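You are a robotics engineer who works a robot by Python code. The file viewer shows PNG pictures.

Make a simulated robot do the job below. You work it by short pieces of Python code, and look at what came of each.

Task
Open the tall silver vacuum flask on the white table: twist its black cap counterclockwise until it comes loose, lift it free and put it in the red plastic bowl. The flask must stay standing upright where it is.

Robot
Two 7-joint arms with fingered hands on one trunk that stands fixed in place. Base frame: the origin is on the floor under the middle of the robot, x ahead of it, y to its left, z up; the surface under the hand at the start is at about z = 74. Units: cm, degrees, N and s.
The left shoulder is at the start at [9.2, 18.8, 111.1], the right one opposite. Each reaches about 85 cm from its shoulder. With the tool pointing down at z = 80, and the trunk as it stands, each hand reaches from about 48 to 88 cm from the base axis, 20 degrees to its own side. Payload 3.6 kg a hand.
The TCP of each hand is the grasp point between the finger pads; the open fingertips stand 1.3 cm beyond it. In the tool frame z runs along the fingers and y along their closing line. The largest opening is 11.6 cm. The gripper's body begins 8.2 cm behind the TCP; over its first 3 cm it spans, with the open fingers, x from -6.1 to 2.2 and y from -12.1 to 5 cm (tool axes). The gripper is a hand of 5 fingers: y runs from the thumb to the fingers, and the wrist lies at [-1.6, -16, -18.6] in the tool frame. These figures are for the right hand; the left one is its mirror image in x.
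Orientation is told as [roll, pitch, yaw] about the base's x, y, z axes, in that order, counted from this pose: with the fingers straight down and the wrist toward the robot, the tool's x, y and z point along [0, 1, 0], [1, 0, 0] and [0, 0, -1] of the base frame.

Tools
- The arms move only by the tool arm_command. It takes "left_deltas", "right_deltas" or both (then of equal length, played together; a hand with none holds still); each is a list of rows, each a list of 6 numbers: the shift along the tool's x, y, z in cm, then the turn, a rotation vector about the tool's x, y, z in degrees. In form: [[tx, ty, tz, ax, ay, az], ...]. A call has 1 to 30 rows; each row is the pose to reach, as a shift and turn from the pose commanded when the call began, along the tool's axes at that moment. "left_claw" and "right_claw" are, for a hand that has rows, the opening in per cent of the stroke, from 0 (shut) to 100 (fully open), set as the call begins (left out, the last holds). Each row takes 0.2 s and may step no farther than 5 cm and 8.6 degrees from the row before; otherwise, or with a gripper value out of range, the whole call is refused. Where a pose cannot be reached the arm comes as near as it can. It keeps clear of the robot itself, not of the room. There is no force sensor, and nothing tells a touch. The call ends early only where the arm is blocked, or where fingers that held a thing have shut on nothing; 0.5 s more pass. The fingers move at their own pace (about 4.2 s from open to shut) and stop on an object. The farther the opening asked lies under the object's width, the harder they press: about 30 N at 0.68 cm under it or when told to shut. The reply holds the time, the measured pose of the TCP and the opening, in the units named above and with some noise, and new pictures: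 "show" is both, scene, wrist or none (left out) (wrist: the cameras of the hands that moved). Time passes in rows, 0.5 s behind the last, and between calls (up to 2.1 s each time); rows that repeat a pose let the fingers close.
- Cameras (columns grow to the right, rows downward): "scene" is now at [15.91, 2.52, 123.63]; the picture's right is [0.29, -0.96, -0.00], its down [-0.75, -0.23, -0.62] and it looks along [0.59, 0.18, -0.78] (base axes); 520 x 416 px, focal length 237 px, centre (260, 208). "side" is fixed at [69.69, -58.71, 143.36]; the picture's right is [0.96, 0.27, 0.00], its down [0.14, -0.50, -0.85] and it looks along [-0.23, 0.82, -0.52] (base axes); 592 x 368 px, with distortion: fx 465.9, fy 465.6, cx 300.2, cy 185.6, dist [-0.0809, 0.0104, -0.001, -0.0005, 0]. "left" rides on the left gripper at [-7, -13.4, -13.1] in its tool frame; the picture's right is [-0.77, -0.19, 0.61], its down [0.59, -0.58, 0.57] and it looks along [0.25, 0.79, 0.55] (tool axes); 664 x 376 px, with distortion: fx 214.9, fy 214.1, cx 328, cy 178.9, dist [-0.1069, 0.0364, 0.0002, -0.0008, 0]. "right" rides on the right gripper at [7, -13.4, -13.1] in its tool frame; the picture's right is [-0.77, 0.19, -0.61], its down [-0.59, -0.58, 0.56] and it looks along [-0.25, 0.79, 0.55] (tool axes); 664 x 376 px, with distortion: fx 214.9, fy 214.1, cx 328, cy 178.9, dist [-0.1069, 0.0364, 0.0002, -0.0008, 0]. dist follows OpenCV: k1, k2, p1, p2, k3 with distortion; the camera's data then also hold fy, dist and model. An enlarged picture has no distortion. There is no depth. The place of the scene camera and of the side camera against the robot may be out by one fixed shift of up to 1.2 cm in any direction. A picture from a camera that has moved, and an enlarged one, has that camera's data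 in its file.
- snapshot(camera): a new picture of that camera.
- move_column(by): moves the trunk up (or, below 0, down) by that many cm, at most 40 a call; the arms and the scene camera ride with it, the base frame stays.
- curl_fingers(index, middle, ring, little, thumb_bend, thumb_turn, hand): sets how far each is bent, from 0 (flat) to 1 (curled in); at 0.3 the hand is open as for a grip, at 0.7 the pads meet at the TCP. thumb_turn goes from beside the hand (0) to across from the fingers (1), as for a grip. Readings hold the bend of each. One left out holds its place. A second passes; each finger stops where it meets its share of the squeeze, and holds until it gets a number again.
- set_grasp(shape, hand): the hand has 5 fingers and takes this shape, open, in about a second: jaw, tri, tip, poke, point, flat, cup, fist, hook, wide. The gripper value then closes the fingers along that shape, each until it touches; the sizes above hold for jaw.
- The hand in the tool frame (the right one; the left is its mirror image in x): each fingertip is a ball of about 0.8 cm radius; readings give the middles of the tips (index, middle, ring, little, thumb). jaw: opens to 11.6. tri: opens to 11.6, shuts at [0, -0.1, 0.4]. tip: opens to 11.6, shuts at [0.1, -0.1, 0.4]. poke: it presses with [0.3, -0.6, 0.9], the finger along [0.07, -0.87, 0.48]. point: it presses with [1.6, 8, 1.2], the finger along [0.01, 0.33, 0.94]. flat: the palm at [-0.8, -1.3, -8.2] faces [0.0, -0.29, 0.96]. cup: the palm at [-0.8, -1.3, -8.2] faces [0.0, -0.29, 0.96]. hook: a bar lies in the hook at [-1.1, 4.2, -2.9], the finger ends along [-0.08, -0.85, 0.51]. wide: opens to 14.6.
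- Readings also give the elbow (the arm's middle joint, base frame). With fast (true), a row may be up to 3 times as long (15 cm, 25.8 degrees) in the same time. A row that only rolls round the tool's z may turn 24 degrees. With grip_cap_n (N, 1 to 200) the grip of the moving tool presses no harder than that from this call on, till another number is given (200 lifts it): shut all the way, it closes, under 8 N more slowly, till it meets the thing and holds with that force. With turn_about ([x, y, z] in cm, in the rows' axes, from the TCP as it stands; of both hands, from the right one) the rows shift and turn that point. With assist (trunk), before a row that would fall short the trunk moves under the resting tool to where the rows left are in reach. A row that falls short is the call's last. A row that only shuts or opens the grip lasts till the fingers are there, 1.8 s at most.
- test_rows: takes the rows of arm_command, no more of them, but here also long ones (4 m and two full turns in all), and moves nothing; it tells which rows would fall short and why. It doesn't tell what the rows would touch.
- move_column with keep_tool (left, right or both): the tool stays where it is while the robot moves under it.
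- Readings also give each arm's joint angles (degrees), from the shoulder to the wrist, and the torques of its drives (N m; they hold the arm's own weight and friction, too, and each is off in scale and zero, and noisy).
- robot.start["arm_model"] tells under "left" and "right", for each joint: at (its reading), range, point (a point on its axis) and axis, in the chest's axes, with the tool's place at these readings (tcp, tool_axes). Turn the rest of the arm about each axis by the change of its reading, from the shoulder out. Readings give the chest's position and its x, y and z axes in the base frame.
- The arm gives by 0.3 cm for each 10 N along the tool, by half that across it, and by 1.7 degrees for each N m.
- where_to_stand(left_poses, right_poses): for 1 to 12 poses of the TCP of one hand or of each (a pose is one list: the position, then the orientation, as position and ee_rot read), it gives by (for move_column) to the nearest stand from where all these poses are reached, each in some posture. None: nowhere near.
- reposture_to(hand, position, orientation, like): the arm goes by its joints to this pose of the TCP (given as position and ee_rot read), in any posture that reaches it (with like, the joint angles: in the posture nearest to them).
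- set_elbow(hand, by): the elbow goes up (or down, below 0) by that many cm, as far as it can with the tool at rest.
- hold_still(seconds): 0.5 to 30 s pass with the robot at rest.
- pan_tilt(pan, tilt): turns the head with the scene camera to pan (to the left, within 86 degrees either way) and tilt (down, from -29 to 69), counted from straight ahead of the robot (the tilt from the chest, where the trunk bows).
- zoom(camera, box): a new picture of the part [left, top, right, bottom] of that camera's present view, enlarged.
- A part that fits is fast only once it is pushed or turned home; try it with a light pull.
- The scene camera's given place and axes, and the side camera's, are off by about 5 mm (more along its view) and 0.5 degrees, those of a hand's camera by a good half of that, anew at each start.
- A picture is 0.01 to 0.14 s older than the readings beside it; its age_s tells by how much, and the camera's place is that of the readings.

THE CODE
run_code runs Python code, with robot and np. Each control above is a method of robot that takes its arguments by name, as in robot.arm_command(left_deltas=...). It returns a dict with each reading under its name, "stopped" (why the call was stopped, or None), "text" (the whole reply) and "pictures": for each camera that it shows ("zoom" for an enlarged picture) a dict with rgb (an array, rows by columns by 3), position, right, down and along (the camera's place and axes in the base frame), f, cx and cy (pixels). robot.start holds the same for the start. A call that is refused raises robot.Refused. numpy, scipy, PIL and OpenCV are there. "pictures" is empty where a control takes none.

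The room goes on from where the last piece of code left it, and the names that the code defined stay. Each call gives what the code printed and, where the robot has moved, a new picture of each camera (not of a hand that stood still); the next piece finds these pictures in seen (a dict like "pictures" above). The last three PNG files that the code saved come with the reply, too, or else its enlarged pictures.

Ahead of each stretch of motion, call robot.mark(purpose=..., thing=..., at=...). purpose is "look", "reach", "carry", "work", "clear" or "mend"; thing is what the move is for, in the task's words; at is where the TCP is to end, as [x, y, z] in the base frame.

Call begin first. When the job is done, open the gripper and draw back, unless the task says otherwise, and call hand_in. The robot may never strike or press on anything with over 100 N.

Request:
begin()

```text
The code runs in /workdir/runs/start0.
clock: 0.0
left_position: [50.85, 21.8, 117.39]
left_ee_rot: [0.0, 0.0, 0.0]
left_finger_gap: 11.61
left_shape: jaw
left_bend: [0.3, 0.3, 0.3, 0.3, 0.3, 0.98]
left_fingertips: [[-0.92, 6.57, 0.47], [1.0, 6.57, 0.56], [2.81, 6.57, 0.09], [4.32, 6.68, -2.01], [-0.02, -6.66, 0.47]]
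left_joint angles: [80.1, 67.8, -8.5, 117.7, 70.8, -115.0, 49.4]
left_joint torques: [12.33, 5.72, 4.52, -2.21, -1.01, 1.03, 0.04]
left_elbow: [30.31, 41.59, 114.11]
right_position: [56.23, -16.22, 118.48]
right_ee_rot: [0.0, 0.0, 0.0]
right_finger_gap: 11.61
right_shape: jaw
right_bend: [0.3, 0.3, 0.3, 0.3, 0.3, 0.98]
right_fingertips: [[0.97, 6.68, 0.48], [-0.98, 6.6, 0.46], [-2.83, 6.59, -0.01], [-4.35, 6.64, -2.05], [-0.07, -6.7, 0.46]]
right_joint angles: [89.5, 56.3, -18.6, 107.6, 60.1, -115.2, 48.1]
right_joint torques: [18.37, 6.86, 6.76, 0.4, -1.2, 1.05, 0.2]
right_elbow: [34.85, -36.01, 115.18]
trunk travel left (down, up): [-29.4, 46.8]
chest position: [4.97, -0.04, 110.19]
chest axes: [[0.9861, 0.0004, -0.1664], [-0.0004, 1.0, -0.0001], [0.1664, 0.0001, 0.9861]]
head pan, tilt: [17.1, 51.5]
at 0 s; pictures: scene, right, left, side
```

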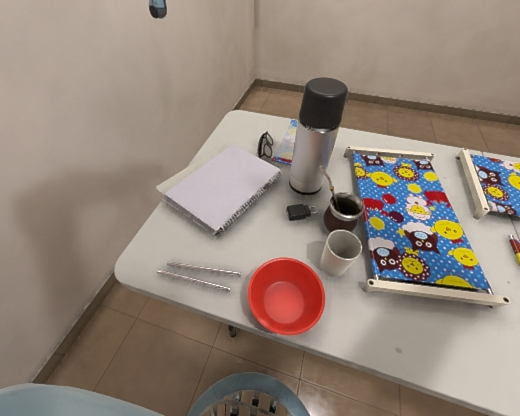

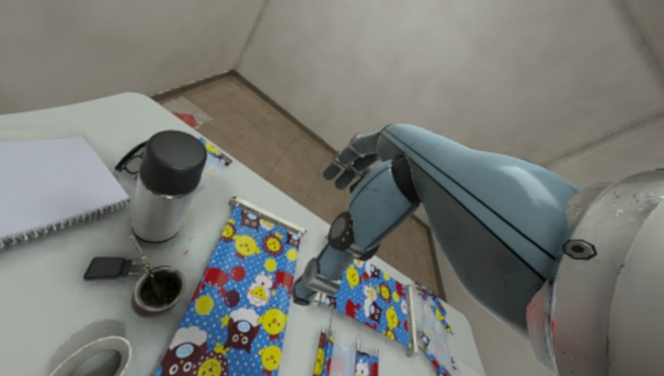

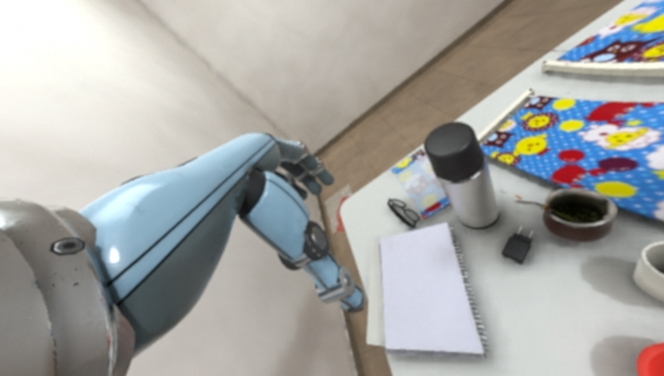

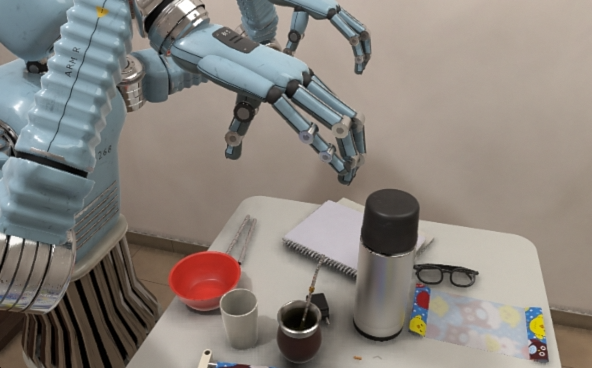

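```python
from PIL import Image
import json
S=robot.start
print(S.keys())
for k,p in S['pictures'].items():
    print(k,{a:(b if a!='rgb' else b.shape) for a,b in p.items()})
print(json.dumps(S['arm_model'],default=lambda o:np.array(o).tolist()))
z1=robot.zoom(camera='scene',box=[250,60,400,240]); 
z2=robot.zoom(camera='side',box=[270,170,500,368])
z3=robot.zoom(camera='scene',box=[220,180,400,350]); 
for n,z in (('z1',z1),('z2',z2),('z3',z3)):
    p=z['pictures']['zoom']; Image.fromarray(p['rgb']).save(n+'.png'); print({a:(b if a!='rgb' else b.shape) for a,b in p.items()})
```

```text
dict_keys(['stopped', 'text', 'clock', 'left_position', 'left_ee_rot', 'left_finger_gap', 'left_shape', 'left_bend', 'left_fingertips', 'left_joint angles', 'left_joint torques', 'left_elbow', 'right_position', 'right_ee_rot', 'right_finger_gap', 'right_shape', 'right_bend', 'right_fingertips', 'right_joint angles', 'right_joint torques', 'right_elbow', 'trunk travel left (down, up)', 'chest position', 'chest axes', 'head pan, tilt', 'pictures', 'arm_model'])
scene {'position': array([ 15.91,   2.52, 123.63]), 'right': array([ 2.944e-01, -9.557e-01, -1.000e-04]), 'down': array([-0.748 , -0.2304, -0.6224]), 'along': array([ 0.5948,  0.1833, -0.7827]), 'f': 236.7, 'cx': 260.0, 'cy': 208.0, 'age_s': 0.05, 'rgb': (416, 520, 3)}
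right {'position': array([ 42.67,  -9.08, 131.44]), 'right': array([ 0.1887, -0.7684,  0.6115]), 'down': array([-0.5773, -0.5905, -0.564 ]), 'along': array([ 0.7945, -0.2465, -0.555 ]), 'f': 214.9, 'cx': 328.0, 'cy': 178.9, 'fy': 214.1, 'dist': array([-0.1069,  0.0364,  0.0002, -0.0008,  0.    ]), 'model': 'radial', 'age_s': 0.04, 'rgb': (376, 664, 3)}
left {'position': array([ 37.45,  14.79, 130.43]), 'right': array([-0.1876, -0.7685, -0.6118]), 'down': array([-0.5769,  0.5903, -0.5646]), 'along': array([ 0.795,  0.247, -0.554]), 'f': 214.9, 'cx': 328.0, 'cy': 178.9, 'fy': 214.1, 'dist': array([-0.1069,  0.0364,  0.0002, -0.0008,  0.    ]), 'model': 'radial', 'age_s': 0.047, 'rgb': (376, 664, 3)}
side {'position': array([ 69.69, -58.71, 143.36]), 'right': array([0.962, 0.273, 0.   ]), 'down': array([ 0.1432, -0.5044, -0.8515]), 'along': array([-0.2325,  0.8191, -0.5244]), 'f': 465.9, 'cx': 300.2, 'cy': 185.6, 'fy': 465.6, 'dist': array([-0.0809,  0.0104, -0.001 , -0.0005,  0.    ]), 'model': 'radial', 'age_s': 0.085, 'rgb': (368, 592, 3)}
{"left": {"at": [80.11, 67.8, -8.54, 117.74, 70.77, -115.03, 49.41], "range": [[-66.0, 170.0], [-23.0, 147.0], [-147.0, 147.0], [2.0, 144.0], [-164.0, 164.0], [-115.0, 115.0], [-172.0, 172.0]], "point": [[1.95, 12.45, 0.01], [3.93, 18.76, 1.6], [9.78, 25.98, 2.77], [24.26, 41.72, 8.06], [25.88, 36.86, 16.26], [25.08, 23.39, 30.45], [29.73, 23.39, 27.5]], "axis": [[0.0001, -0.9553, -0.2956], [0.1715, -0.2912, 0.9412], [-0.625, -0.7706, -0.1245], [0.7276, -0.5174, -0.4505], [0.0407, 0.6881, -0.7245], [-0.407, -0.6508, -0.641], [-0.844, -0.0004, 0.5363]], "slides": [false, false, false, false, false, false, false], "tcp": [43.97, 21.78, 14.74], "tool_axes": [[-0.0005, 1.0, -0.0001], [0.9861, 0.0005, 0.1662], [0.1662, 0.0, -0.9861]]}, "right":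 {"at": [89.53, 56.26, -18.59, 107.57, 60.14, -115.16, 48.13], "range": [[-66.0, 170.0], [-23.0, 147.0], [-147.0, 147.0], [2.0, 144.0], [-164.0, 164.0], [-115.0, 115.0], [-172.0, 172.0]], "point": [[1.95, -12.46, 0.01], [3.96, -18.68, 1.91], [11.23, -24.33, 3.6], [28.79, -36.02, 9.96], [30.8, -31.03, 17.99], [30.11, -17.82, 32.44], [34.75, -17.82, 29.49]], "axis": [[-0.0001, -0.9554, 0.2955], [-0.0079, -0.2955, -0.9553], [0.7763, -0.604, 0.1804], [-0.5949, -0.6074, 0.5264], [-0.0357, 0.6743, 0.7376], [0.4002, -0.6667, 0.6288], [0.844, 0.0008, -0.5364]], "slides": [false, false, false, false, false, false, false], "tcp": [48.99, -16.19, 16.73], "tool_axes": [[-0.0013, 1.0, -0.0004], [0.9861, 0.0013, 0.1662], [0.1662, -0.0002, -0.9861]]}}
{'position': array([ 15.91,   2.52, 123.63]), 'right': array([ 2.944e-01, -9.557e-01, -1.000e-04]), 'down': array([-0.748 , -0.2304, -0.6224]), 'along': array([ 0.5948,  0.1833, -0.7827]), 'f': 547.0, 'cx': 109.8, 'cy': 342.0, 'age_s': 0.05, 'rgb': (416, 520, 3)}
{'position': array([ 69.69, -58.71, 143.36]), 'right': array([0.962, 0.273, 0.   ]), 'down': array([ 0.1432, -0.5044, -0.8515]), 'along': array([-0.2325,  0.8191, -0.5244]), 'f': 852.9, 'cx': 135.5, 'cy': 28.7, 'age_s': 0.085, 'rgb': (373, 592, 3)}
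{'position': array([ 15.91,   2.52, 123.63]), 'right': array([ 2.944e-01, -9.557e-01, -1.000e-04]), 'down': array([-0.748 , -0.2304, -0.6224]), 'along': array([ 0.5948,  0.1833, -0.7827]), 'f': 579.2, 'cx': 137.6, 'cy': 68.5, 'age_s': 0.05, 'rgb': (416, 520, 3)}
at 0 s; pictures: z1.png, z2.png, z3.png
```

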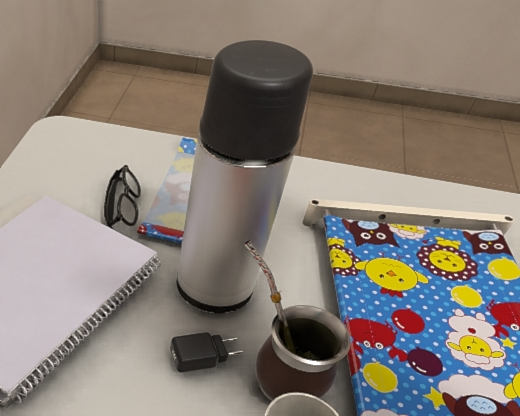

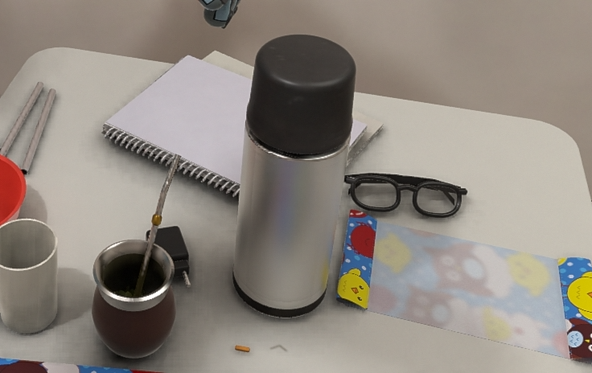

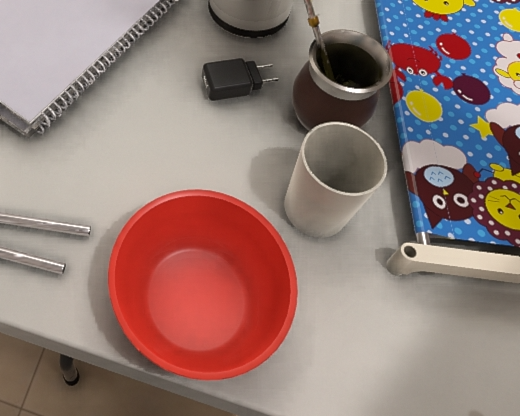

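```python
import cv2
from scipy.spatial.transform import Rotation as Rot
from scipy.optimize import least_squares
def ray(p,u,v):
    if 'dist' in p:
        K=np.array([[p['f'],0,p['cx']],[0,p['fy'],p['cy']],[0,0,1.]])
        x,y=cv2.undistortPointsIter(np.array([[[u,v]]],float),K,np.array(p['dist']),None,None,(3,100,1e-9))[0,0]
    else: x,y=(u-p['cx'])/p['f'],(v-p['cy'])/p['f']
    d=p['right']*x+p['down']*y+p['along']; return np.array(p['position']),d/np.linalg.norm(d)
def proj(p,X):
    X=np.atleast_2d(X)-p['position']; z=X@p['along']; x=X@p['right']/z; y=X@p['down']/z
    if 'dist' in p:
        k1,k2,p1,p2,k3=p['dist']; r2=x*x+y*y; s=1+k1*r2+k2*r2**2+k3*r2**3
        x,y=x*s+2*p1*x*y+p2*(r2+2*x*x), y*s+p1*(r2+2*y*y)+2*p2*x*y
    return np.stack([p['cx']+p['f']*x,p['cy']+p.get('fy',p['f'])*y],1)
def tri(*obs):
    A=np.zeros((3,3));b=np.zeros(3);rs=[]
    for p,u,v in obs:
        o,d=ray(p,u,v);M=np.eye(3)-np.outer(d,d);A+=M;b+=M@o;rs.append((o,M))
    X=np.linalg.solve(A,b);return X.round(2),[round(np.linalg.norm(M@(X-o)),2) for o,M in rs]
def onz(p,u,v,z):
    o,d=ray(p,u,v);return (o+d*(z-o[2])/d[2]).round(2)
P1,P2,P3=[z['pictures']['zoom'] for z in (z1,z2,z3)]
SP=S['pictures']
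print('cap top',tri((P1,262,64),(P2,304,60)), tri((P1,262,64),(P2,304,60),(SP['right'],177,149),(SP['left'],449,138)))
print('straw tip',tri((P1,247,242),(P2,178,156)))
print('mate rim',tri((P1,311,335),(P2,133,270)))
print('cup rim',tri((P3,344,158),(P2,23,244)))
print('note corner',tri((P1,47,196),(P2,190,55)))
print('note corner',tri((P3,28,125),(P2,104,124)))
print('plug pin',tri((P1,243,352),(P2,189,286)))
print('straw end',tri((P3,90,231),(P2,25,172)))
print('straw end',tri((SP['scene'],157,271),(P2,40,83)))
def zoomsave(cam,box,name,scale=2):
    p=robot.zoom(camera=cam,box=box)['pictures']['zoom']
    im=Image.fromarray(p['rgb']); im=im.resize((im.width*scale,im.height*scale),Image.BICUBIC); im.save(name+'.png')
    q=dict(p); q['f']=p['f']*scale; q['cx']=(p['cx']+.5)*scale-.5; q['cy']=(p['cy']+.5)*scale-.5; q['rgb']=np.array(im); return q
Q1=zoomsave('scene',[270,70,370,200],'q1');Q2=zoomsave('side',[320,180,450,350],'q2')
```

```text
cap top (array([ 66.75,   4.45, 101.69]), [np.float64(0.53), np.float64(0.53)]) (array([ 66.41,   3.94, 101.86]), [np.float64(0.52), np.float64(0.83), np.float64(0.03), np.float64(0.68)])
straw tip (array([56.3 ,  2.09, 90.55]), [np.float64(0.46), np.float64(0.46)])
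mate rim (array([54.  , -5.86, 82.84]), [np.float64(0.56), np.float64(0.56)])
cup rim (array([43.16, -5.99, 83.35]), [np.float64(0.54), np.float64(0.54)])
note corner (array([54.16, 19.96, 91.66]), [np.float64(0.94), np.float64(0.94)])
note corner (array([42.34, 22.  , 76.46]), [np.float64(0.43), np.float64(0.43)])
plug pin (array([5.760e+01, 5.000e-02, 7.459e+01]), [np.float64(1.38), np.float64(1.38)])
straw end (array([34.95, 13.1 , 74.24]), [np.float64(0.54), np.float64(0.54)])
straw end (array([30.11, 30.86, 74.4 ]), [np.float64(0.44), np.float64(0.44)])
at 0 s; pictures: q1.png, q2.png
```

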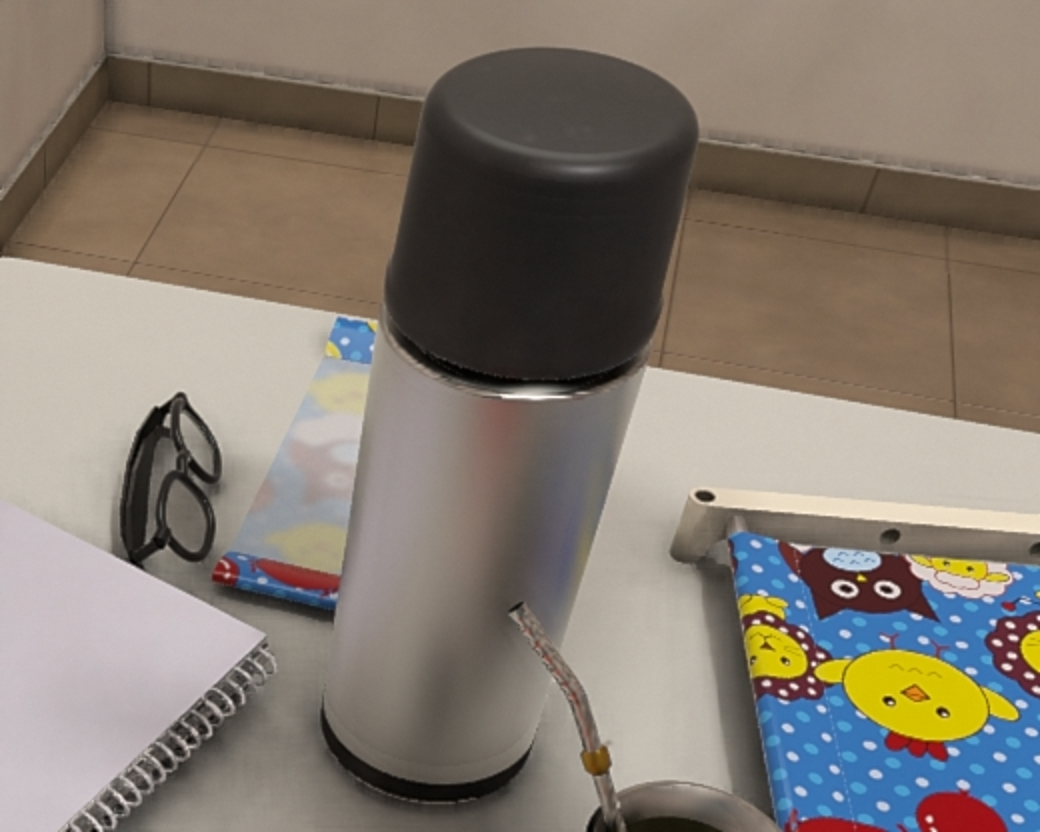

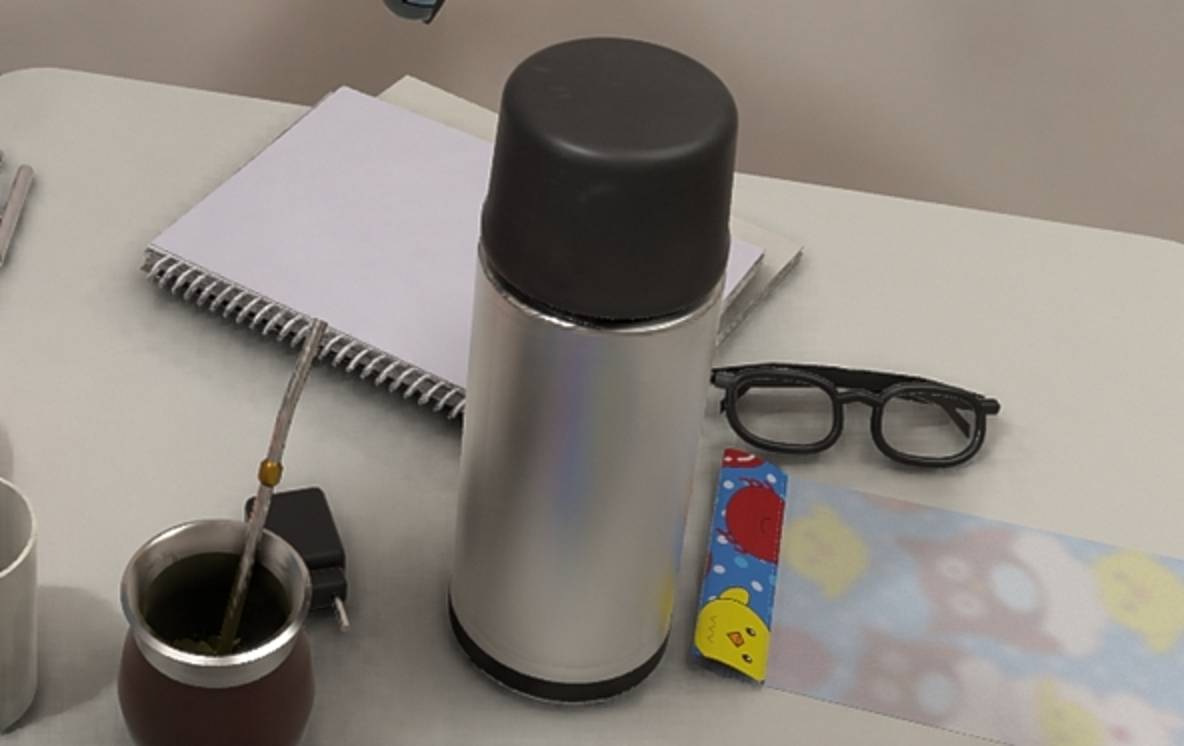

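```python
Q3=zoomsave('right',[60,115,300,325],'q3');Q4=zoomsave('left',[370,105,630,285],'q4')
Q5=zoomsave('side',[200,20,400,200],'q5')
```

```text
at 0 s; pictures: q3.png, q4.png, q5.png
```

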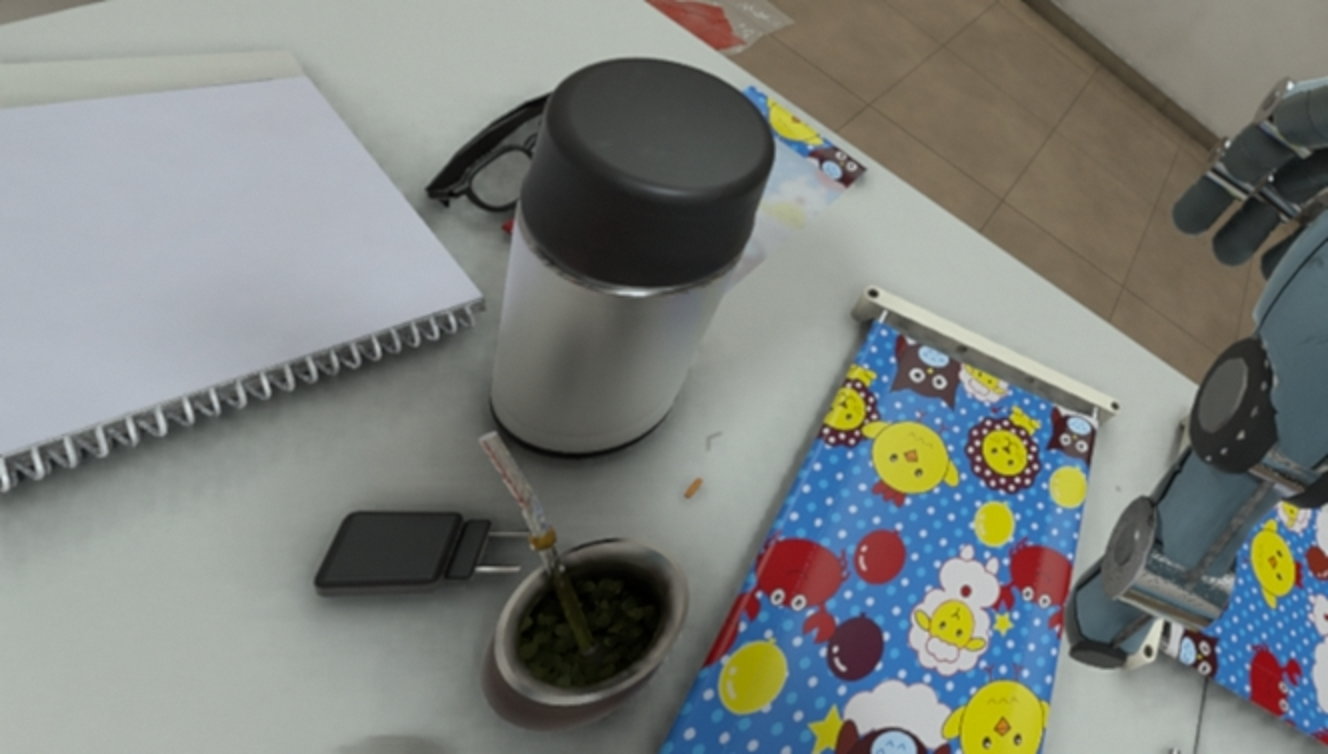

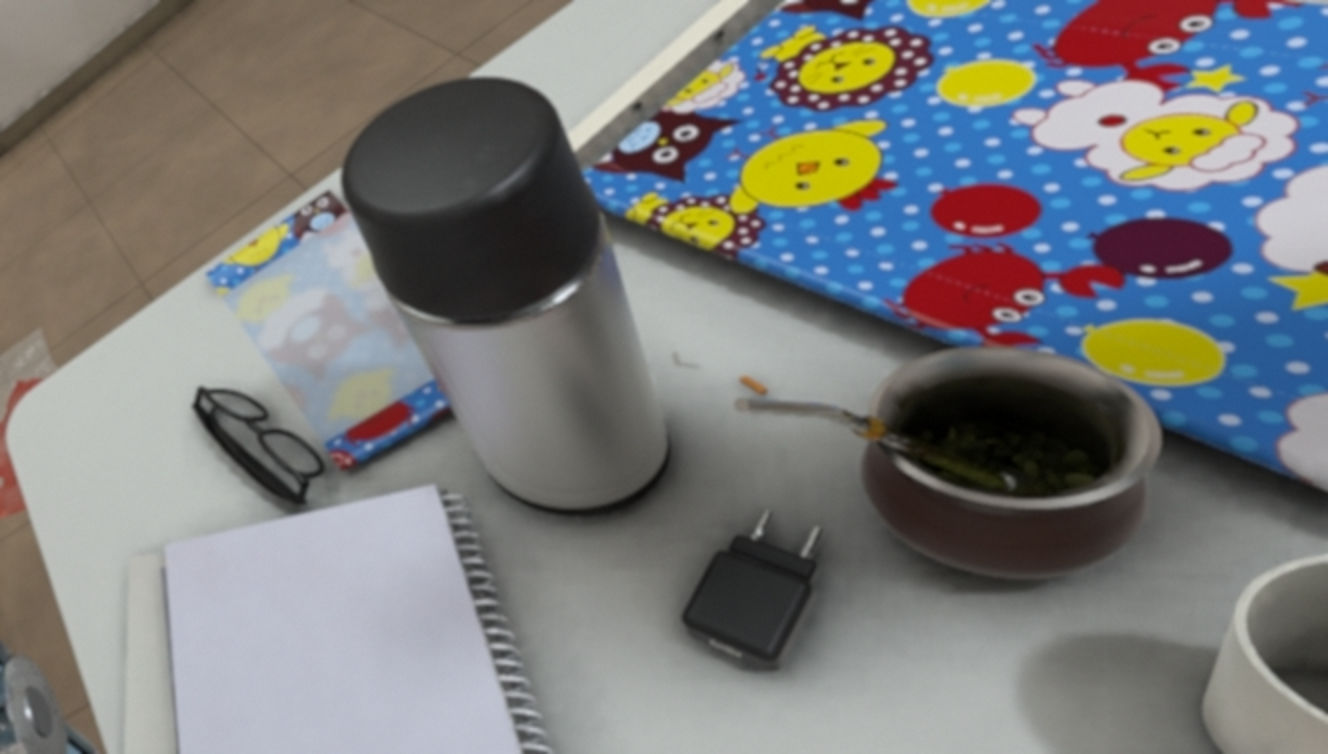

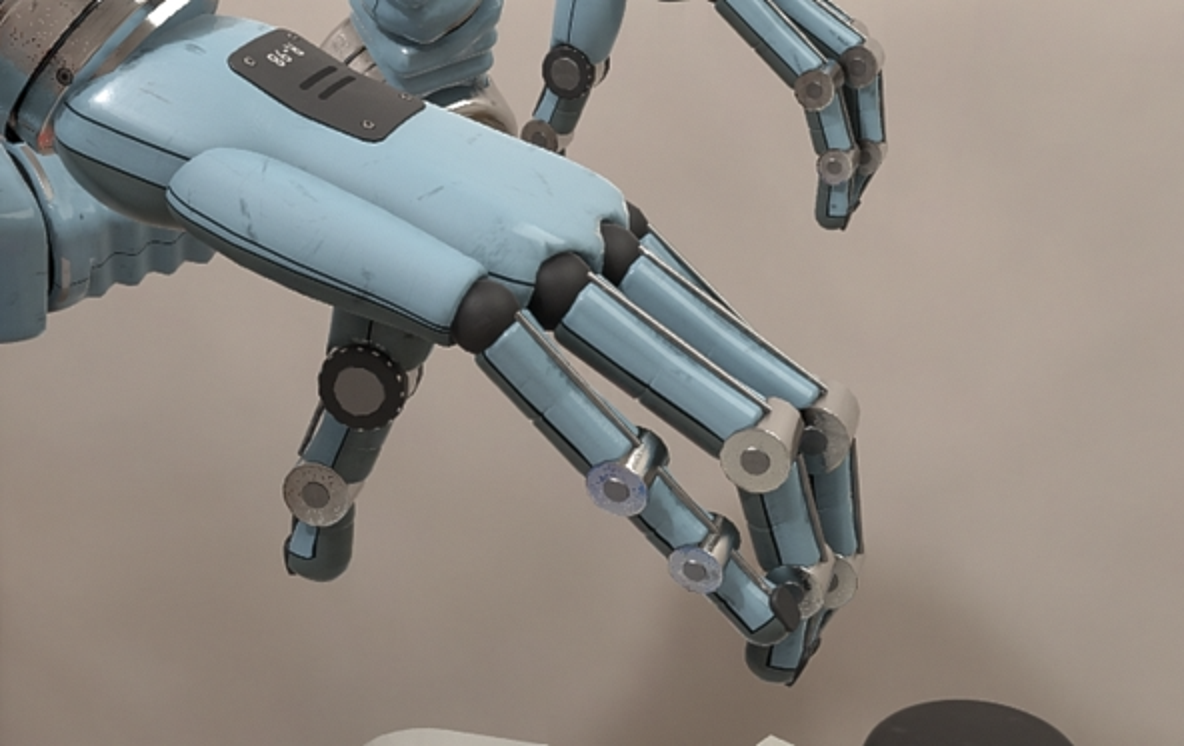

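```python
obs={
 'tip':[('scene',Q1,517,607),('side',Q2,319,322),('right',Q3,488,436),('left',Q4,740,404)],
 'bead':[('scene',Q1,596,760),('side',Q2,270,471),('right',Q3,543,540),('left',Q4,873,429)],
 'n1':[('scene',Q1,265,636),('right',Q3,483,297),('left',Q4,434,486)],
 'n2':[('scene',P1,47,196),('side',Q2,763,250),('right',Q3,305,76),('left',Q4,166,546)],
 'crumb':[('side',P2,242,349),('right',Q3,693,488),('left',Q4,753,385)],
 'beak':[('scene',P1,391,274),('right',Q3,911,456),('left',Q4,807,168)],
 'hole':[('scene',Q1,705,496),('right',Q3,873,293)],
 'n3':[('scene',P3,28,124),('side',Q2,149,245)],
 'n4':[('scene',SP['scene'],163,193),('side',Q2,343,86),('left',SP['left'],385,346)],
}
R0=np.array([[0,1,0],[1,0,0],[0,0,-1.]]).T
def Rm(rpy): return Rot.from_euler('xyz',rpy,degrees=True).as_matrix()@R0
def rpy(R): return Rot.from_matrix(R@R0.T).as_euler('xyz',degrees=True)
known=[('side',Q5,324,553,np.array(S['right_position'])+R0@np.array([0,-6.7,.45])),
       ('side',Q5,833,210,np.array(S['left_position'])+R0@np.array([-.92,6.6,.47]))]
cams=['scene','side','right','left']
def adj(p,d):
    q=dict(p);R=Rot.from_rotvec(np.radians(d[3:])).as_matrix()
    q['position']=p['position']+d[:3]
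    for k in('right','down','along'):q[k]=R@p[k]
    return q
# silhouette points of the body
sil=[('scene',Q1,375,360),('scene',Q1,325,690),('scene',Q1,640,385),('scene',Q1,541,715),
     ('side',Q2,474,300),('side',Q2,452,580),('side',Q2,719,325),('side',Q2,675,600),
     ('right',Q3,510,255),('right',Q3,493,385),('right',Q3,722,300),('right',Q3,680,390),
     ('left',Q4,410,335),('left',Q4,480,462),('left',Q4,615,255),('left',Q4,664,420)]
silc=[('scene',Q1,413,150),('scene',Q1,394,245),('scene',Q1,694,160),('scene',Q1,666,280),
      ('side',Q2,497,125),('side',Q2,488,195),('side',Q2,738,135),('side',Q2,730,220),
      ('right',Q3,538,135),('right',Q3,765,190),('left',Q4,360,230),('left',Q4,575,155)]
names=list(obs)
def tang(p,u,v,c):
    o,d=ray(p,u,v);n=np.array([-d[1],d[0]]);n/=np.linalg.norm(n);t=(c-o[:2])@d[:2]/(d[:2]@d[:2]);return abs((c-o[:2])@n),o[2]+t*d[2]
def res(x):
    D={c:x[6*i:6*i+6] for i,c in enumerate(cams)};r=[]
    for c in cams:
        s=(0.8,0.5) if c in('scene','side') else (0.3,0.3)
        r+=list(D[c][:3]/s[0])+list(D[c][3:]/s[1])
    for j,n in enumerate(names):
        X=x[28+3*j:31+3*j]
        for c,p,u,v in obs[n]:
            o,d=ray(adj(p,D[c]),u,v);r+=list(np.cross(X-o,d)/0.12)
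    for c,p,u,v,X in known:
        o,d=ray(adj(p,D[c]),u,v);r+=list(np.cross(X-o,d)/0.25)
    for c,p,u,v in sil: r.append((tang(adj(p,D[c]),u,v,x[24:26])[0]-x[26])/0.1)
    for c,p,u,v in silc: r.append((tang(adj(p,D[c]),u,v,x[24:26])[0]-x[27])/0.15)
    return np.array(r)
x0=np.r_[np.zeros(24),66.4,4,4.5,4.2,np.concatenate([tri(*[o[1:] for o in obs[n]])[0] for n in names])]
sol=least_squares(res,x0,loss='soft_l1');x=sol.x
D={c:x[6*i:6*i+6] for i,c in enumerate(cams)}
np.set_printoptions(precision=2,suppress=True,linewidth=150)
print(D,x[24:28],sol.cost)
for j,n in enumerate(names):print(n,x[28+3*j:31+3*j])
C=x[24:26].copy()
for c,p,u,v in sil+silc: print(c,np.array(tang(adj(p,D[c]),u,v,C)))
def circ(c,r,z,n=90):
    a=np.linspace(0,2*np.pi,n);return np.c_[c[0]+r*np.cos(a),c[1]+r*np.sin(a),np.full(n,z)]
def overlay(p,cam,curves,name):
    im=p['rgb'].copy();q=adj(p,D[cam]) if cam else p
    for X in curves:
        for u,v in proj(q,X): cv2.circle(im,(int(round(u)),int(round(v))),1,(0,255,0),-1)
    Image.fromarray(im).save(name+'.png')
cv=[circ(C,x[26],74),circ(C,x[26],94),circ(C,3.6,102)]
overlay(Q1,'scene',cv,'o1');overlay(Q2,'side',cv,'o2')
```

```text
{'scene': array([ 0.56, -0.36, -0.42, -0.33, -0.18,  0.15]), 'side': array([-0.23, -0.41, -0.78, -0.19,  0.3 , -0.09]), 'right': array([-0.  , -0.05, -0.13,  0.1 ,  0.18, -0.1 ]), 'left': array([ 0.08,  0.13,  0.15,  0.06, -0.02,  0.16])} [66.73  3.71  4.75  4.43] 11.30483166793465
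tip [56.2   1.35 90.42]
bead [55.08 -2.53 85.58]
n1 [67.41 11.6  76.64]
n2 [73.87 28.97 76.75]
crumb [64.44 -5.48 73.93]
beak [ 72.74 -16.65  76.41]
hole [82.99 -6.55 77.35]
n3 [42.46 20.91 76.62]
n4 [49.11 38.52 76.75]
scene [ 4.64 92.05]
scene [ 4.73 75.44]
scene [ 4.71 92.72]
scene [ 4.74 76.45]
side [ 4.74 91.35]
side [ 4.75 75.56]
side [ 4.75 91.84]
side [ 4.77 76.65]
right [ 4.79 89.95]
right [ 4.72 75.18]
right [ 4.74 88.96]
right [ 4.81 76.96]
left [ 4.75 90.24]
left [ 4.89 75.65]
left [ 4.78 91.5 ]
left [ 4.79 75.69]
scene [ 4.39 99.69]
scene [ 4.56 96.45]
scene [  4.3  100.54]
scene [ 4.53 96.61]
side [ 4.39 99.8 ]
side [ 4.52 96.54]
side [  4.34 100.68]
side [ 4.53 96.86]
right [ 4.46 99.42]
right [ 4.35 99.47]
left [ 4.37 99.02]
left [ 4.44 98.67]
at 0 s; pictures: o1.png, o2.png
```

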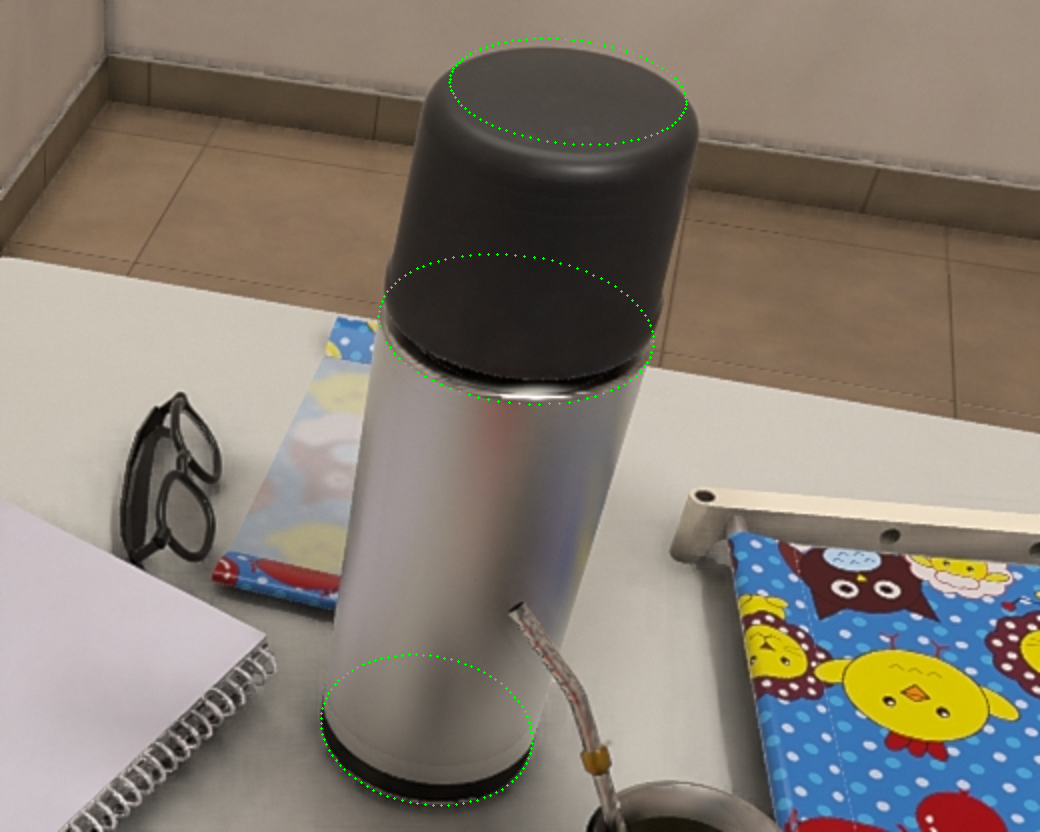

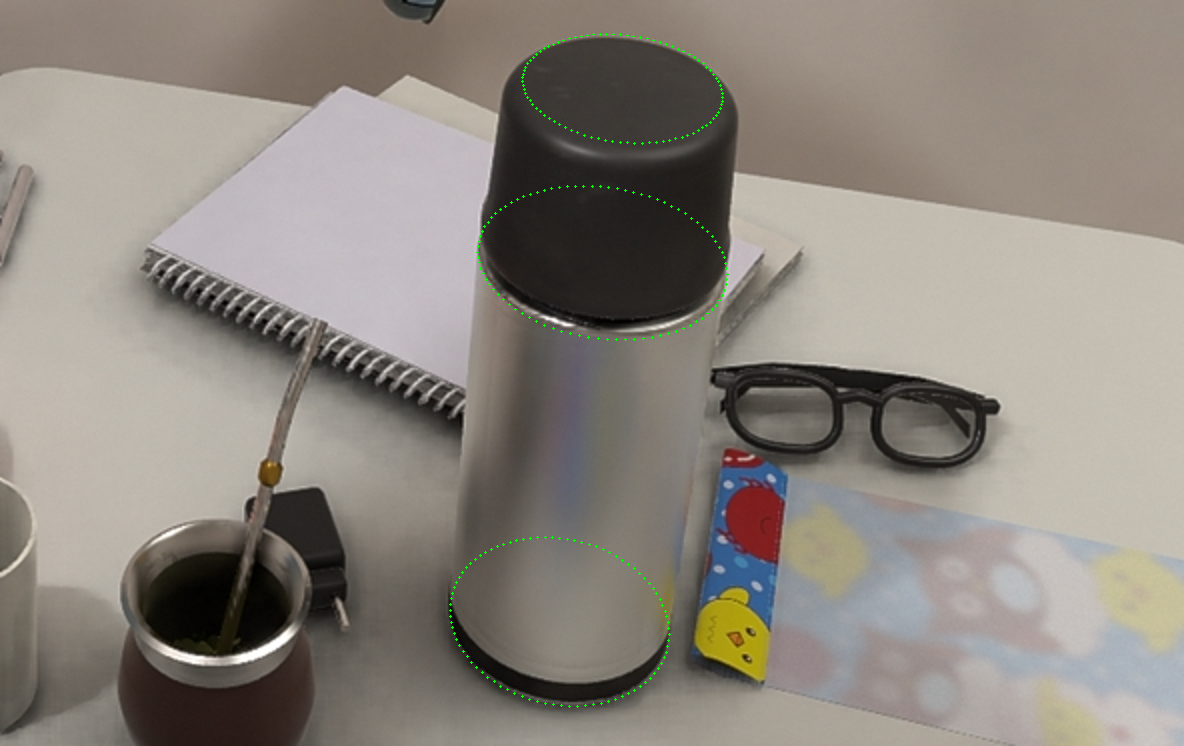

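```python
Q6=zoomsave('scene',[235,245,340,345],'q6');Q7=zoomsave('side',[155,235,275,335],'q7')
AM=S['arm_model']
def chest(r): return np.array(r['chest position']),np.array(r['chest axes']).T
def fk(h,q,ch):
    m=AM[h];R=np.eye(3);t=np.zeros(3);pts=[]
    for i in range(7):
        p=np.array(m['point'][i]);a=np.array(m['axis'][i]);pts.append(R@p+t)
        Ri=Rot.from_rotvec(a/np.linalg.norm(a)*np.radians(q[i]-m['at'][i])).as_matrix()
        t=t+R@(p-Ri@p);R=R@Ri
    cp,cR=ch
    return cp+cR@(R@np.array(m['tcp'])+t),cR@R@np.array(m['tool_axes']).T,np.array([cp+cR@p for p in pts])
for h in('left','right'):
    p,R,pts=fk(h,S[h+'_joint angles'],chest(S));print(p,rpy(R),pts)
```

```text
[ 50.78  21.76 117.42] [-0.07  0.01  0.03] [[  6.89  12.41 109.87]
 [  9.1   18.72 111.11]
 [ 15.06  25.94 111.29]
 [ 30.22  41.69 114.09]
 [ 33.18  36.84 121.92]
 [ 34.76  23.39 136.05]
 [ 38.86  23.38 132.37]]
[ 56.07 -16.26 118.52] [-0.09  0.02  0.04] [[  6.9  -12.5  109.88]
 [  9.2  -18.72 111.42]
 [ 16.65 -24.37 111.87]
 [ 35.02 -36.07 115.22]
 [ 38.34 -31.07 122.8 ]
 [ 40.06 -17.86 137.15]
 [ 44.15 -17.86 133.47]]
at 0 s; pictures: q6.png, q7.png
```

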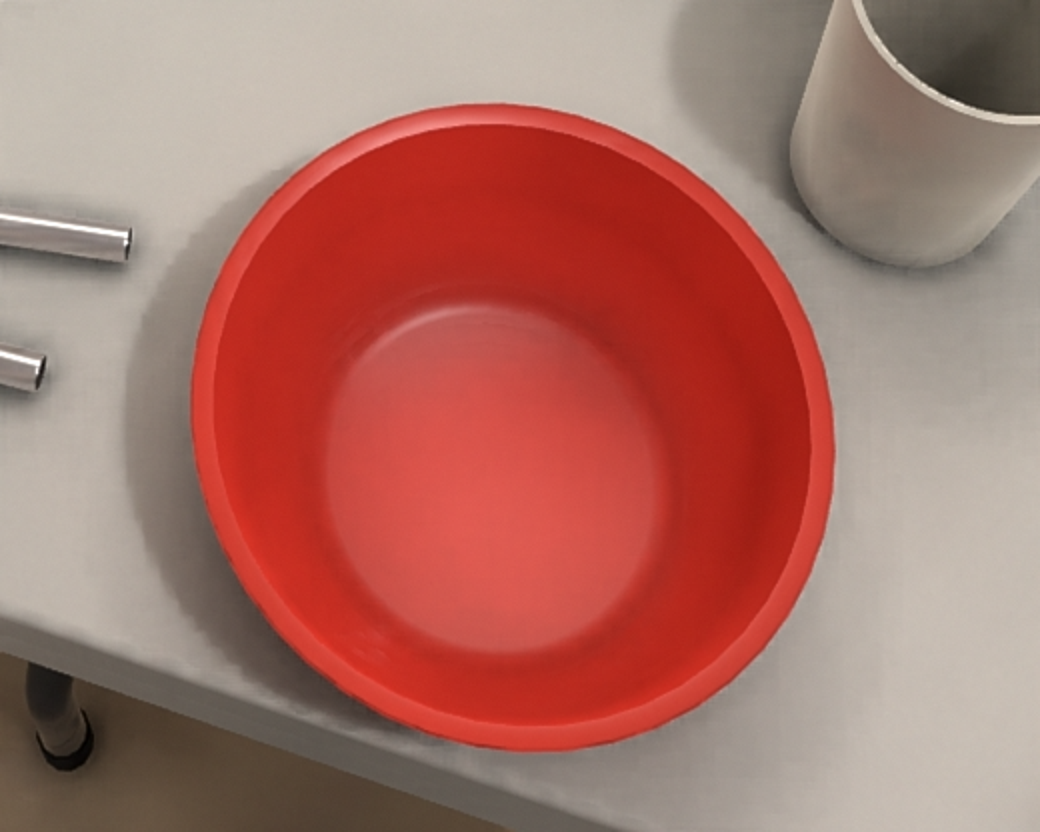

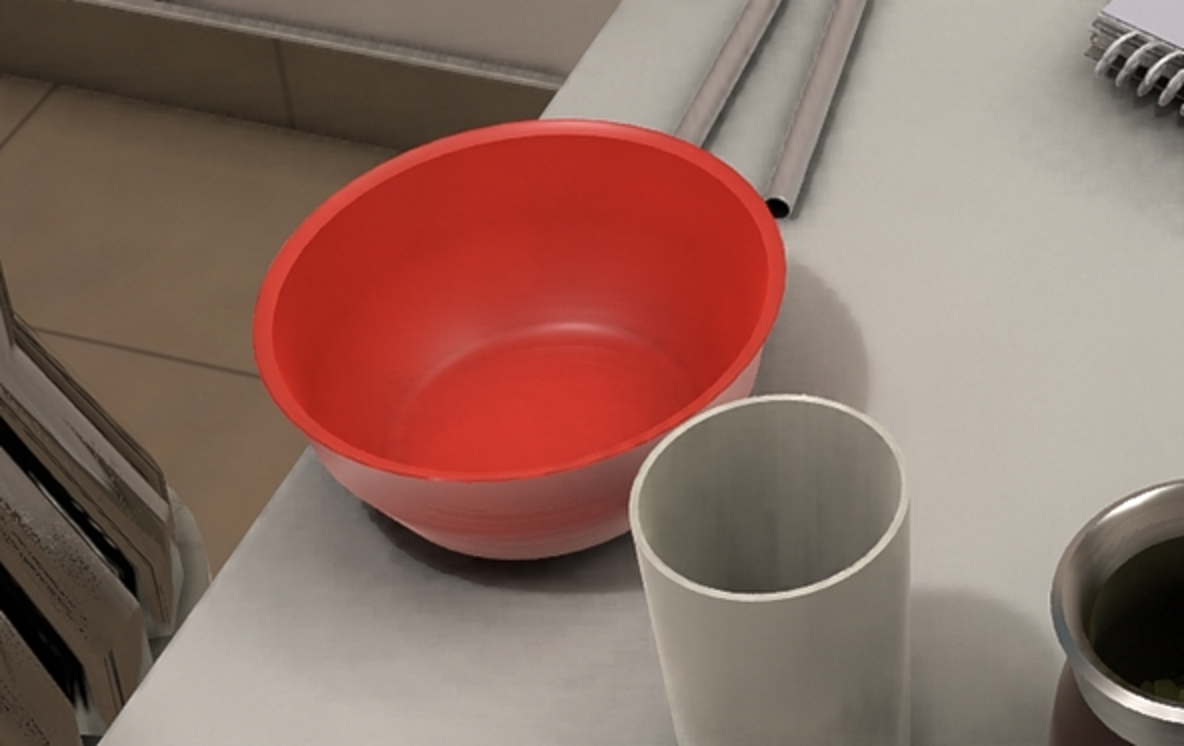

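```python
A6=adj(Q6,D['scene']);A7=adj(Q7,D['side'])
rim=[(A6,214,400),(A6,490,125),(A6,811,440),(A6,540,725),(A6,300,200),(A6,735,640),(A7,273,330),(A7,570,135),(A7,768,260),(A7,480,476),(A7,370,188)]
def onz_(p,u,v,z):
    o,d=ray(p,u,v);return (o+d*(z-o[2])/d[2])
s=least_squares(lambda y:[np.linalg.norm(onz_(p,u,v,y[2])[:2]-y[:2])-y[3] for p,u,v in rim],[35,2,80,7]);print(s.x,s.fun)
B=s.x.copy()
print([onz(A6,u,v,74.3) for u,v in[(326,470),(665,485),(480,305),(510,653)]])
print('edge',onz(A6,0,610,74),onz(A6,600,805,74))
print('straw end',tri((A6,128,244),(A7,777,207)))
print('cup',tri((adj(P3,D['scene']),344,158),(A7,770,497)))
def ik(h,p,R,ch,q0,w=0.02,margin=3):
    rg=np.array(AM[h]['range']);q0=np.clip(q0,rg[:,0]+margin+.01,rg[:,1]-margin-.01)
    def f(q):
        pp,RR,_=fk(h,q,ch);return np.r_[pp-p,Rot.from_matrix(RR@R.T).as_rotvec(degrees=True)*.5,w*(q-q0)*.1]
    s=least_squares(f,q0,bounds=(rg[:,0]+margin,rg[:,1]-margin),max_nfev=60);return s.x,np.linalg.norm(s.fun[:6])
ch0=chest(S)
for dz in(0,10):
    ch=(ch0[0]+[0,0,dz],ch0[1]);print('dz',dz)
    for ys in (range(0,-91,-30),range(0,181,30)):
        q=np.array(S['right_joint angles'])
        for yaw in ys:
            q,e=ik('right',np.r_[C,98.5],Rm([0,0,yaw]),ch,q);print(' R',yaw,q.round(0),round(e,2),fk('right',q,ch)[2][3])
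    q=np.array(S['left_joint angles'])
    for a in(0,20,40):
        ar=np.radians(a);z=np.array([np.sin(ar),-np.cos(ar),0]);xx=np.array([0,0,-1.]);R=np.c_[xx,np.cross(z,xx),z]
        q,e=ik('left',np.r_[C,87]+1.5*z,R,ch,q);print(' L',a,q.round(0),round(e,2),fk('left',q,ch)[2][[3,5]].ravel())
```

```text
[32.29  1.7  79.47  6.59] [-0.03 -0.03 -0.03 -0.05 -0.03 -0.05 -0.01  0.02  0.02  0.1   0.09]
[array([31.12,  5.51, 74.3 ]), array([33.22, -2.38, 74.3 ]), array([36.21,  2.94, 74.3 ]), array([28.48,  0.33, 74.3 ])]
edge [25.9  11.87 74.  ] [26.13 -2.29 74.  ]
straw end (array([35.03, 12.05, 74.42]), [np.float64(0.03), np.float64(0.03)])
cup (array([43.25, -6.8 , 83.29]), [np.float64(0.0), np.float64(0.0)])
dz 0
 R 0 [ 84.  27. -45.  89.  32. -94.  61.] 0.0 [ 39.86 -22.36 106.07]
 R -30 [  92.   15.  -49.   72.   22. -110.   81.] 0.0 [ 40.07 -14.45 108.09]
 R -60 [ 107.   -4.  -49.   24.   20. -110.   95.] 0.0 [ 36.23  -2.71 113.34]
 R -90 [ 116.   -6. -100.   11.   82. -112.  118.] 5.91 [ 34.77  -0.61 114.9 ]
 R 0 [ 84.  27. -45.  89.  32. -94.  61.] 0.0 [ 39.86 -22.36 106.07]
 R 30 [ 79.  34. -38.  89.  50. -75.  28.] 0.0 [ 38.65 -27.09 104.69]
 R 60 [ 78.  31. -29.  72.  74. -74. -18.] 0.0 [ 38.88 -25.89 104.32]
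 R 90 [ 94.  21. -22.  27.  87. -90. -68.] 0.01 [ 40.55 -17.95 111.28]
 R 120 [ 103.   19.  -51.   11.  116. -100.  -98.] 5.78 [ 40.18 -14.57 114.69]
 R 150 [ 108.   16.  -84.   11.  140. -111. -122.] 11.03 [ 39.79 -12.52 115.3 ]
 R 180 [ 116.   14. -121.   21.  161. -112. -151.] 14.42 [ 39.03 -10.74 117.75]
 L 0 [ 48.  47. -56.  82.  57.  14.  93.] 0.01 [28.29 37.02 93.96 50.71 20.84 85.38]
 L 20 [ 56.  48. -73.  95. 129.  42.  29.] 0.0 [30.39 36.38 96.05 45.82 14.33 85.38]
 L 40 [ 54.  37. -70.  96. 140.  67.  12.] 0.0 [31.14 31.7  92.69 43.44  6.53 85.38]
dz 10
 R 0 [ 74.  26. -50.  89.  23. -86.  64.] 0.0 [ 38.21 -23.1  110.27]
 R -30 [  81.   12.  -52.   72.   14. -104.   85.] 0.0 [ 38.73 -14.8  111.66]
 R -60 [  97.   -7.  -49.   24.   14. -104.  101.] 0.0 [ 35.95  -2.77 117.64]
 R -90 [ 103.  -10.  -58.   11.   34. -110.  121.] 5.83 [ 34.91  -0.73 119.94]
 R 0 [ 74.  26. -50.  89.  23. -86.  64.] 0.0 [ 38.21 -23.1  110.27]
 R 30 [ 71.  35. -47.  90.  44. -64.  32.] 0.0 [ 37.   -28.42 110.49]
 R 60 [ 70.  32. -36.  72.  75. -62. -21.] 0.0 [ 37.2  -27.12 109.93]
 R 90 [ 85.  19. -27.  28.  90. -82. -74.] 0.01 [ 40.06 -18.41 116.  ]
 R 120 [  95.   16.  -55.   11.  117.  -94. -104.] 5.67 [ 40.23 -14.5  119.79]
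 R 150 [ 100.   14.  -80.   11.  133. -105. -126.] 10.76 [ 39.92 -12.37 120.69]
 R 180 [ 106.    8. -117.   11.  152. -112. -155.] 13.74 [ 39.11  -9.16 121.52]
 L 0 [ 48.  37. -63.  60.  43.  30. 105.] 0.01 [ 28.83  32.31 100.48  50.71  20.84  85.38]
 L 20 [ 27.  15. -23.  73.  38.   7.  72.] 0.01 [19.6  24.97 91.47 45.82 14.33 85.38]
 L 40 [ 21. -15.   4.  75.  25.   7.  49.] 0.0 [15.28 10.48 90.76 43.44  6.54 85.38]
at 0 s; pictures: none, as the robot has not moved
```

```python
from scipy.spatial.transform import Slerp
cmd={h:(np.array(S[h+'_position'],float),Rm(S[h+'_ee_rot'])) for h in('left','right')}
def rows(h,poses):
    p0,Ra=cmd[h];return [list(map(float,np.r_[Ra.T@(p-p0),Rot.from_matrix(Ra.T@R).as_rotvec(degrees=True)])) for p,R in poses]
def bez(pts,Ra,Rb,n,ease=True):
    sl=Slerp([0,1],Rot.from_matrix([Ra,Rb]));out=[]
    for i in range(1,n+1):
        t=i/n
        if ease:t=0.5*t+0.5*(t*t*(3-2*t))
        P=[np.array(p,float) for p in pts]
        while len(P)>1:P=[a*(1-t)+b*t for a,b in zip(P[:-1],P[1:])]
        out.append((P[0],sl(t).as_matrix()))
    return out
def Rside(a):
    ar=np.radians(a);z=np.array([np.sin(ar),-np.cos(ar),0]);xx=np.array([0,0,-1.]);return np.c_[xx,np.cross(z,xx),z]
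A5=adj(Q5,D['side'])
for n,u,v,tx in[('thMCP',362,388,-0.5),('thMCPin',424,375,0.8),('thIP',316,493,-0.8),('thIPin',365,490,0.2),('thtip',324,553,0),('ringPIP',755,460,-3.8),('ringMCP',562,283,-3),('ringin',640,398,-3)]:
    o,d=ray(A5,u,v);o=R0.T@(o-cmd['right'][0]);d=R0.T@d;print(n,o+d*(tx-o[0])/d[0])
for a in(0,10,20):
    RL=Rside(a);pre=np.r_[C,88]-9*RL[:,2];g=np.r_[C,88]+1.5*RL[:,2]
    L=bez([cmd['left'][0],pre-8*RL[:,2]+[0,0,4],pre],R0,RL,16)+bez([pre,g],RL,RL,5)
    print(a,robot.test_rows(left_deltas=rows('left',L))['text'])
for y0 in(-35,-45,-55):
    Rr=bez([cmd['right'][0],np.r_[C,113],np.r_[C,106]],R0,Rm([0,0,y0]),10)+[(np.r_[C,100],Rm([0,0,y])) for y in np.arange(y0,101,10)]
    print(y0,robot.test_rows(right_deltas=rows('right',Rr))['text'])
for yaw in(40,60,80,100):
    print(yaw,robot.where_to_stand(right_poses=[[32.3,1.7,80,0,0,yaw],[32.3,1.7,92,0,0,yaw]])['text'])
    q,e=ik('right',np.array([32.3,1.7,80]),Rm([0,0,yaw]),ch0,np.array([30,40,-30,120,70,-60,0.]));print(q,e,fk('right',q,ch0)[2][[3,5]].ravel())
```

```text
thMCP [-0.5  -5.02 -4.89]
thMCPin [ 0.8  -3.8  -4.86]
thIP [-0.8  -6.44 -1.87]
thIPin [ 0.2  -5.46 -1.61]
thtip [ 0.   -6.73  0.38]
ringPIP [-3.8   5.92 -5.66]
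ringMCP [-3.    1.15 -9.13]
ringin [-3.    3.   -6.53]
0 every row is in reach
left fingertips at the last pose, as now bent (base frame): [[73.3, 1.7, 88.9], [73.3, 1.7, 87.0], [73.3, 2.2, 85.2], [73.3, 4.2, 83.6], [60.0, 1.8, 88.0]]
10 every row is in reach
left fingertips at the last pose, as now bent (base frame): [[73.6, 2.9, 88.9], [73.6, 2.9, 87.0], [73.5, 3.4, 85.2], [73.1, 5.3, 83.6], [60.5, 0.7, 88.0]]
20 every row is in reach
left fingertips at the last pose, as now bent (base frame): [[73.6, 4.1, 88.9], [73.6, 4.1, 87.0], [73.4, 4.5, 85.2], [72.7, 6.4, 83.6], [61.1, -0.4, 88.0]]
-35 every row is in reach
right fingertips at the last pose, as now bent (base frame): [[65.1, 10.3, 99.5], [67.0, 10.4, 99.5], [68.8, 10.6, 100.0], [70.4, 10.7, 102.0], [67.2, -2.9, 99.6]]
-45 every row is in reach
right fingertips at the last pose, as now bent (base frame): [[65.1, 10.3, 99.5], [67.0, 10.4, 99.5], [68.8, 10.6, 100.0], [70.4, 10.7, 102.0], [67.2, -2.9, 99.6]]
-55 right hand would fall short: row 11 (row 11: the arm would meet the other arm; short by 6.0 cm and 0.0 degrees; the last pose is in reach with the trunk moved by -5.0 cm; with assist the robot looks for a place from which the rows are in reach)
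right fingertips at the last pose, as now bent (base frame): [[65.1, 10.3, 99.5], [67.0, 10.4, 99.5], [68.8, 10.6, 100.0], [70.4, 10.7, 102.0], [67.2, -2.9, 99.6]]
40 by: 20.0
[-10.21 -20.   -24.65 141.    -0.46 -89.84 -34.1 ] 4.720503759217916 [ 0.08 -7.51 81.66 24.95 -7.61 96.49]
60 by: 20.0
[   0.88  -20.     -7.52  141.     21.38 -108.65  -48.71] 2.4761100138012933 [  5.3   -8.26  80.59  28.38 -12.68  97.51]
80 by: 10.0
[ 28.4   46.59 -36.34 139.59  60.81 -65.    -9.17] 0.0002762912102192612 [ 20.01 -39.38  89.24  31.11 -14.34  98.63]
100 by: 0.0
[ 35.04  44.64 -36.   128.86  81.63 -70.06 -33.83] 0.0005602743440431025 [ 23.27 -37.97  90.05  36.67 -13.78  98.63]
at 0 s; pictures: scene, side
```

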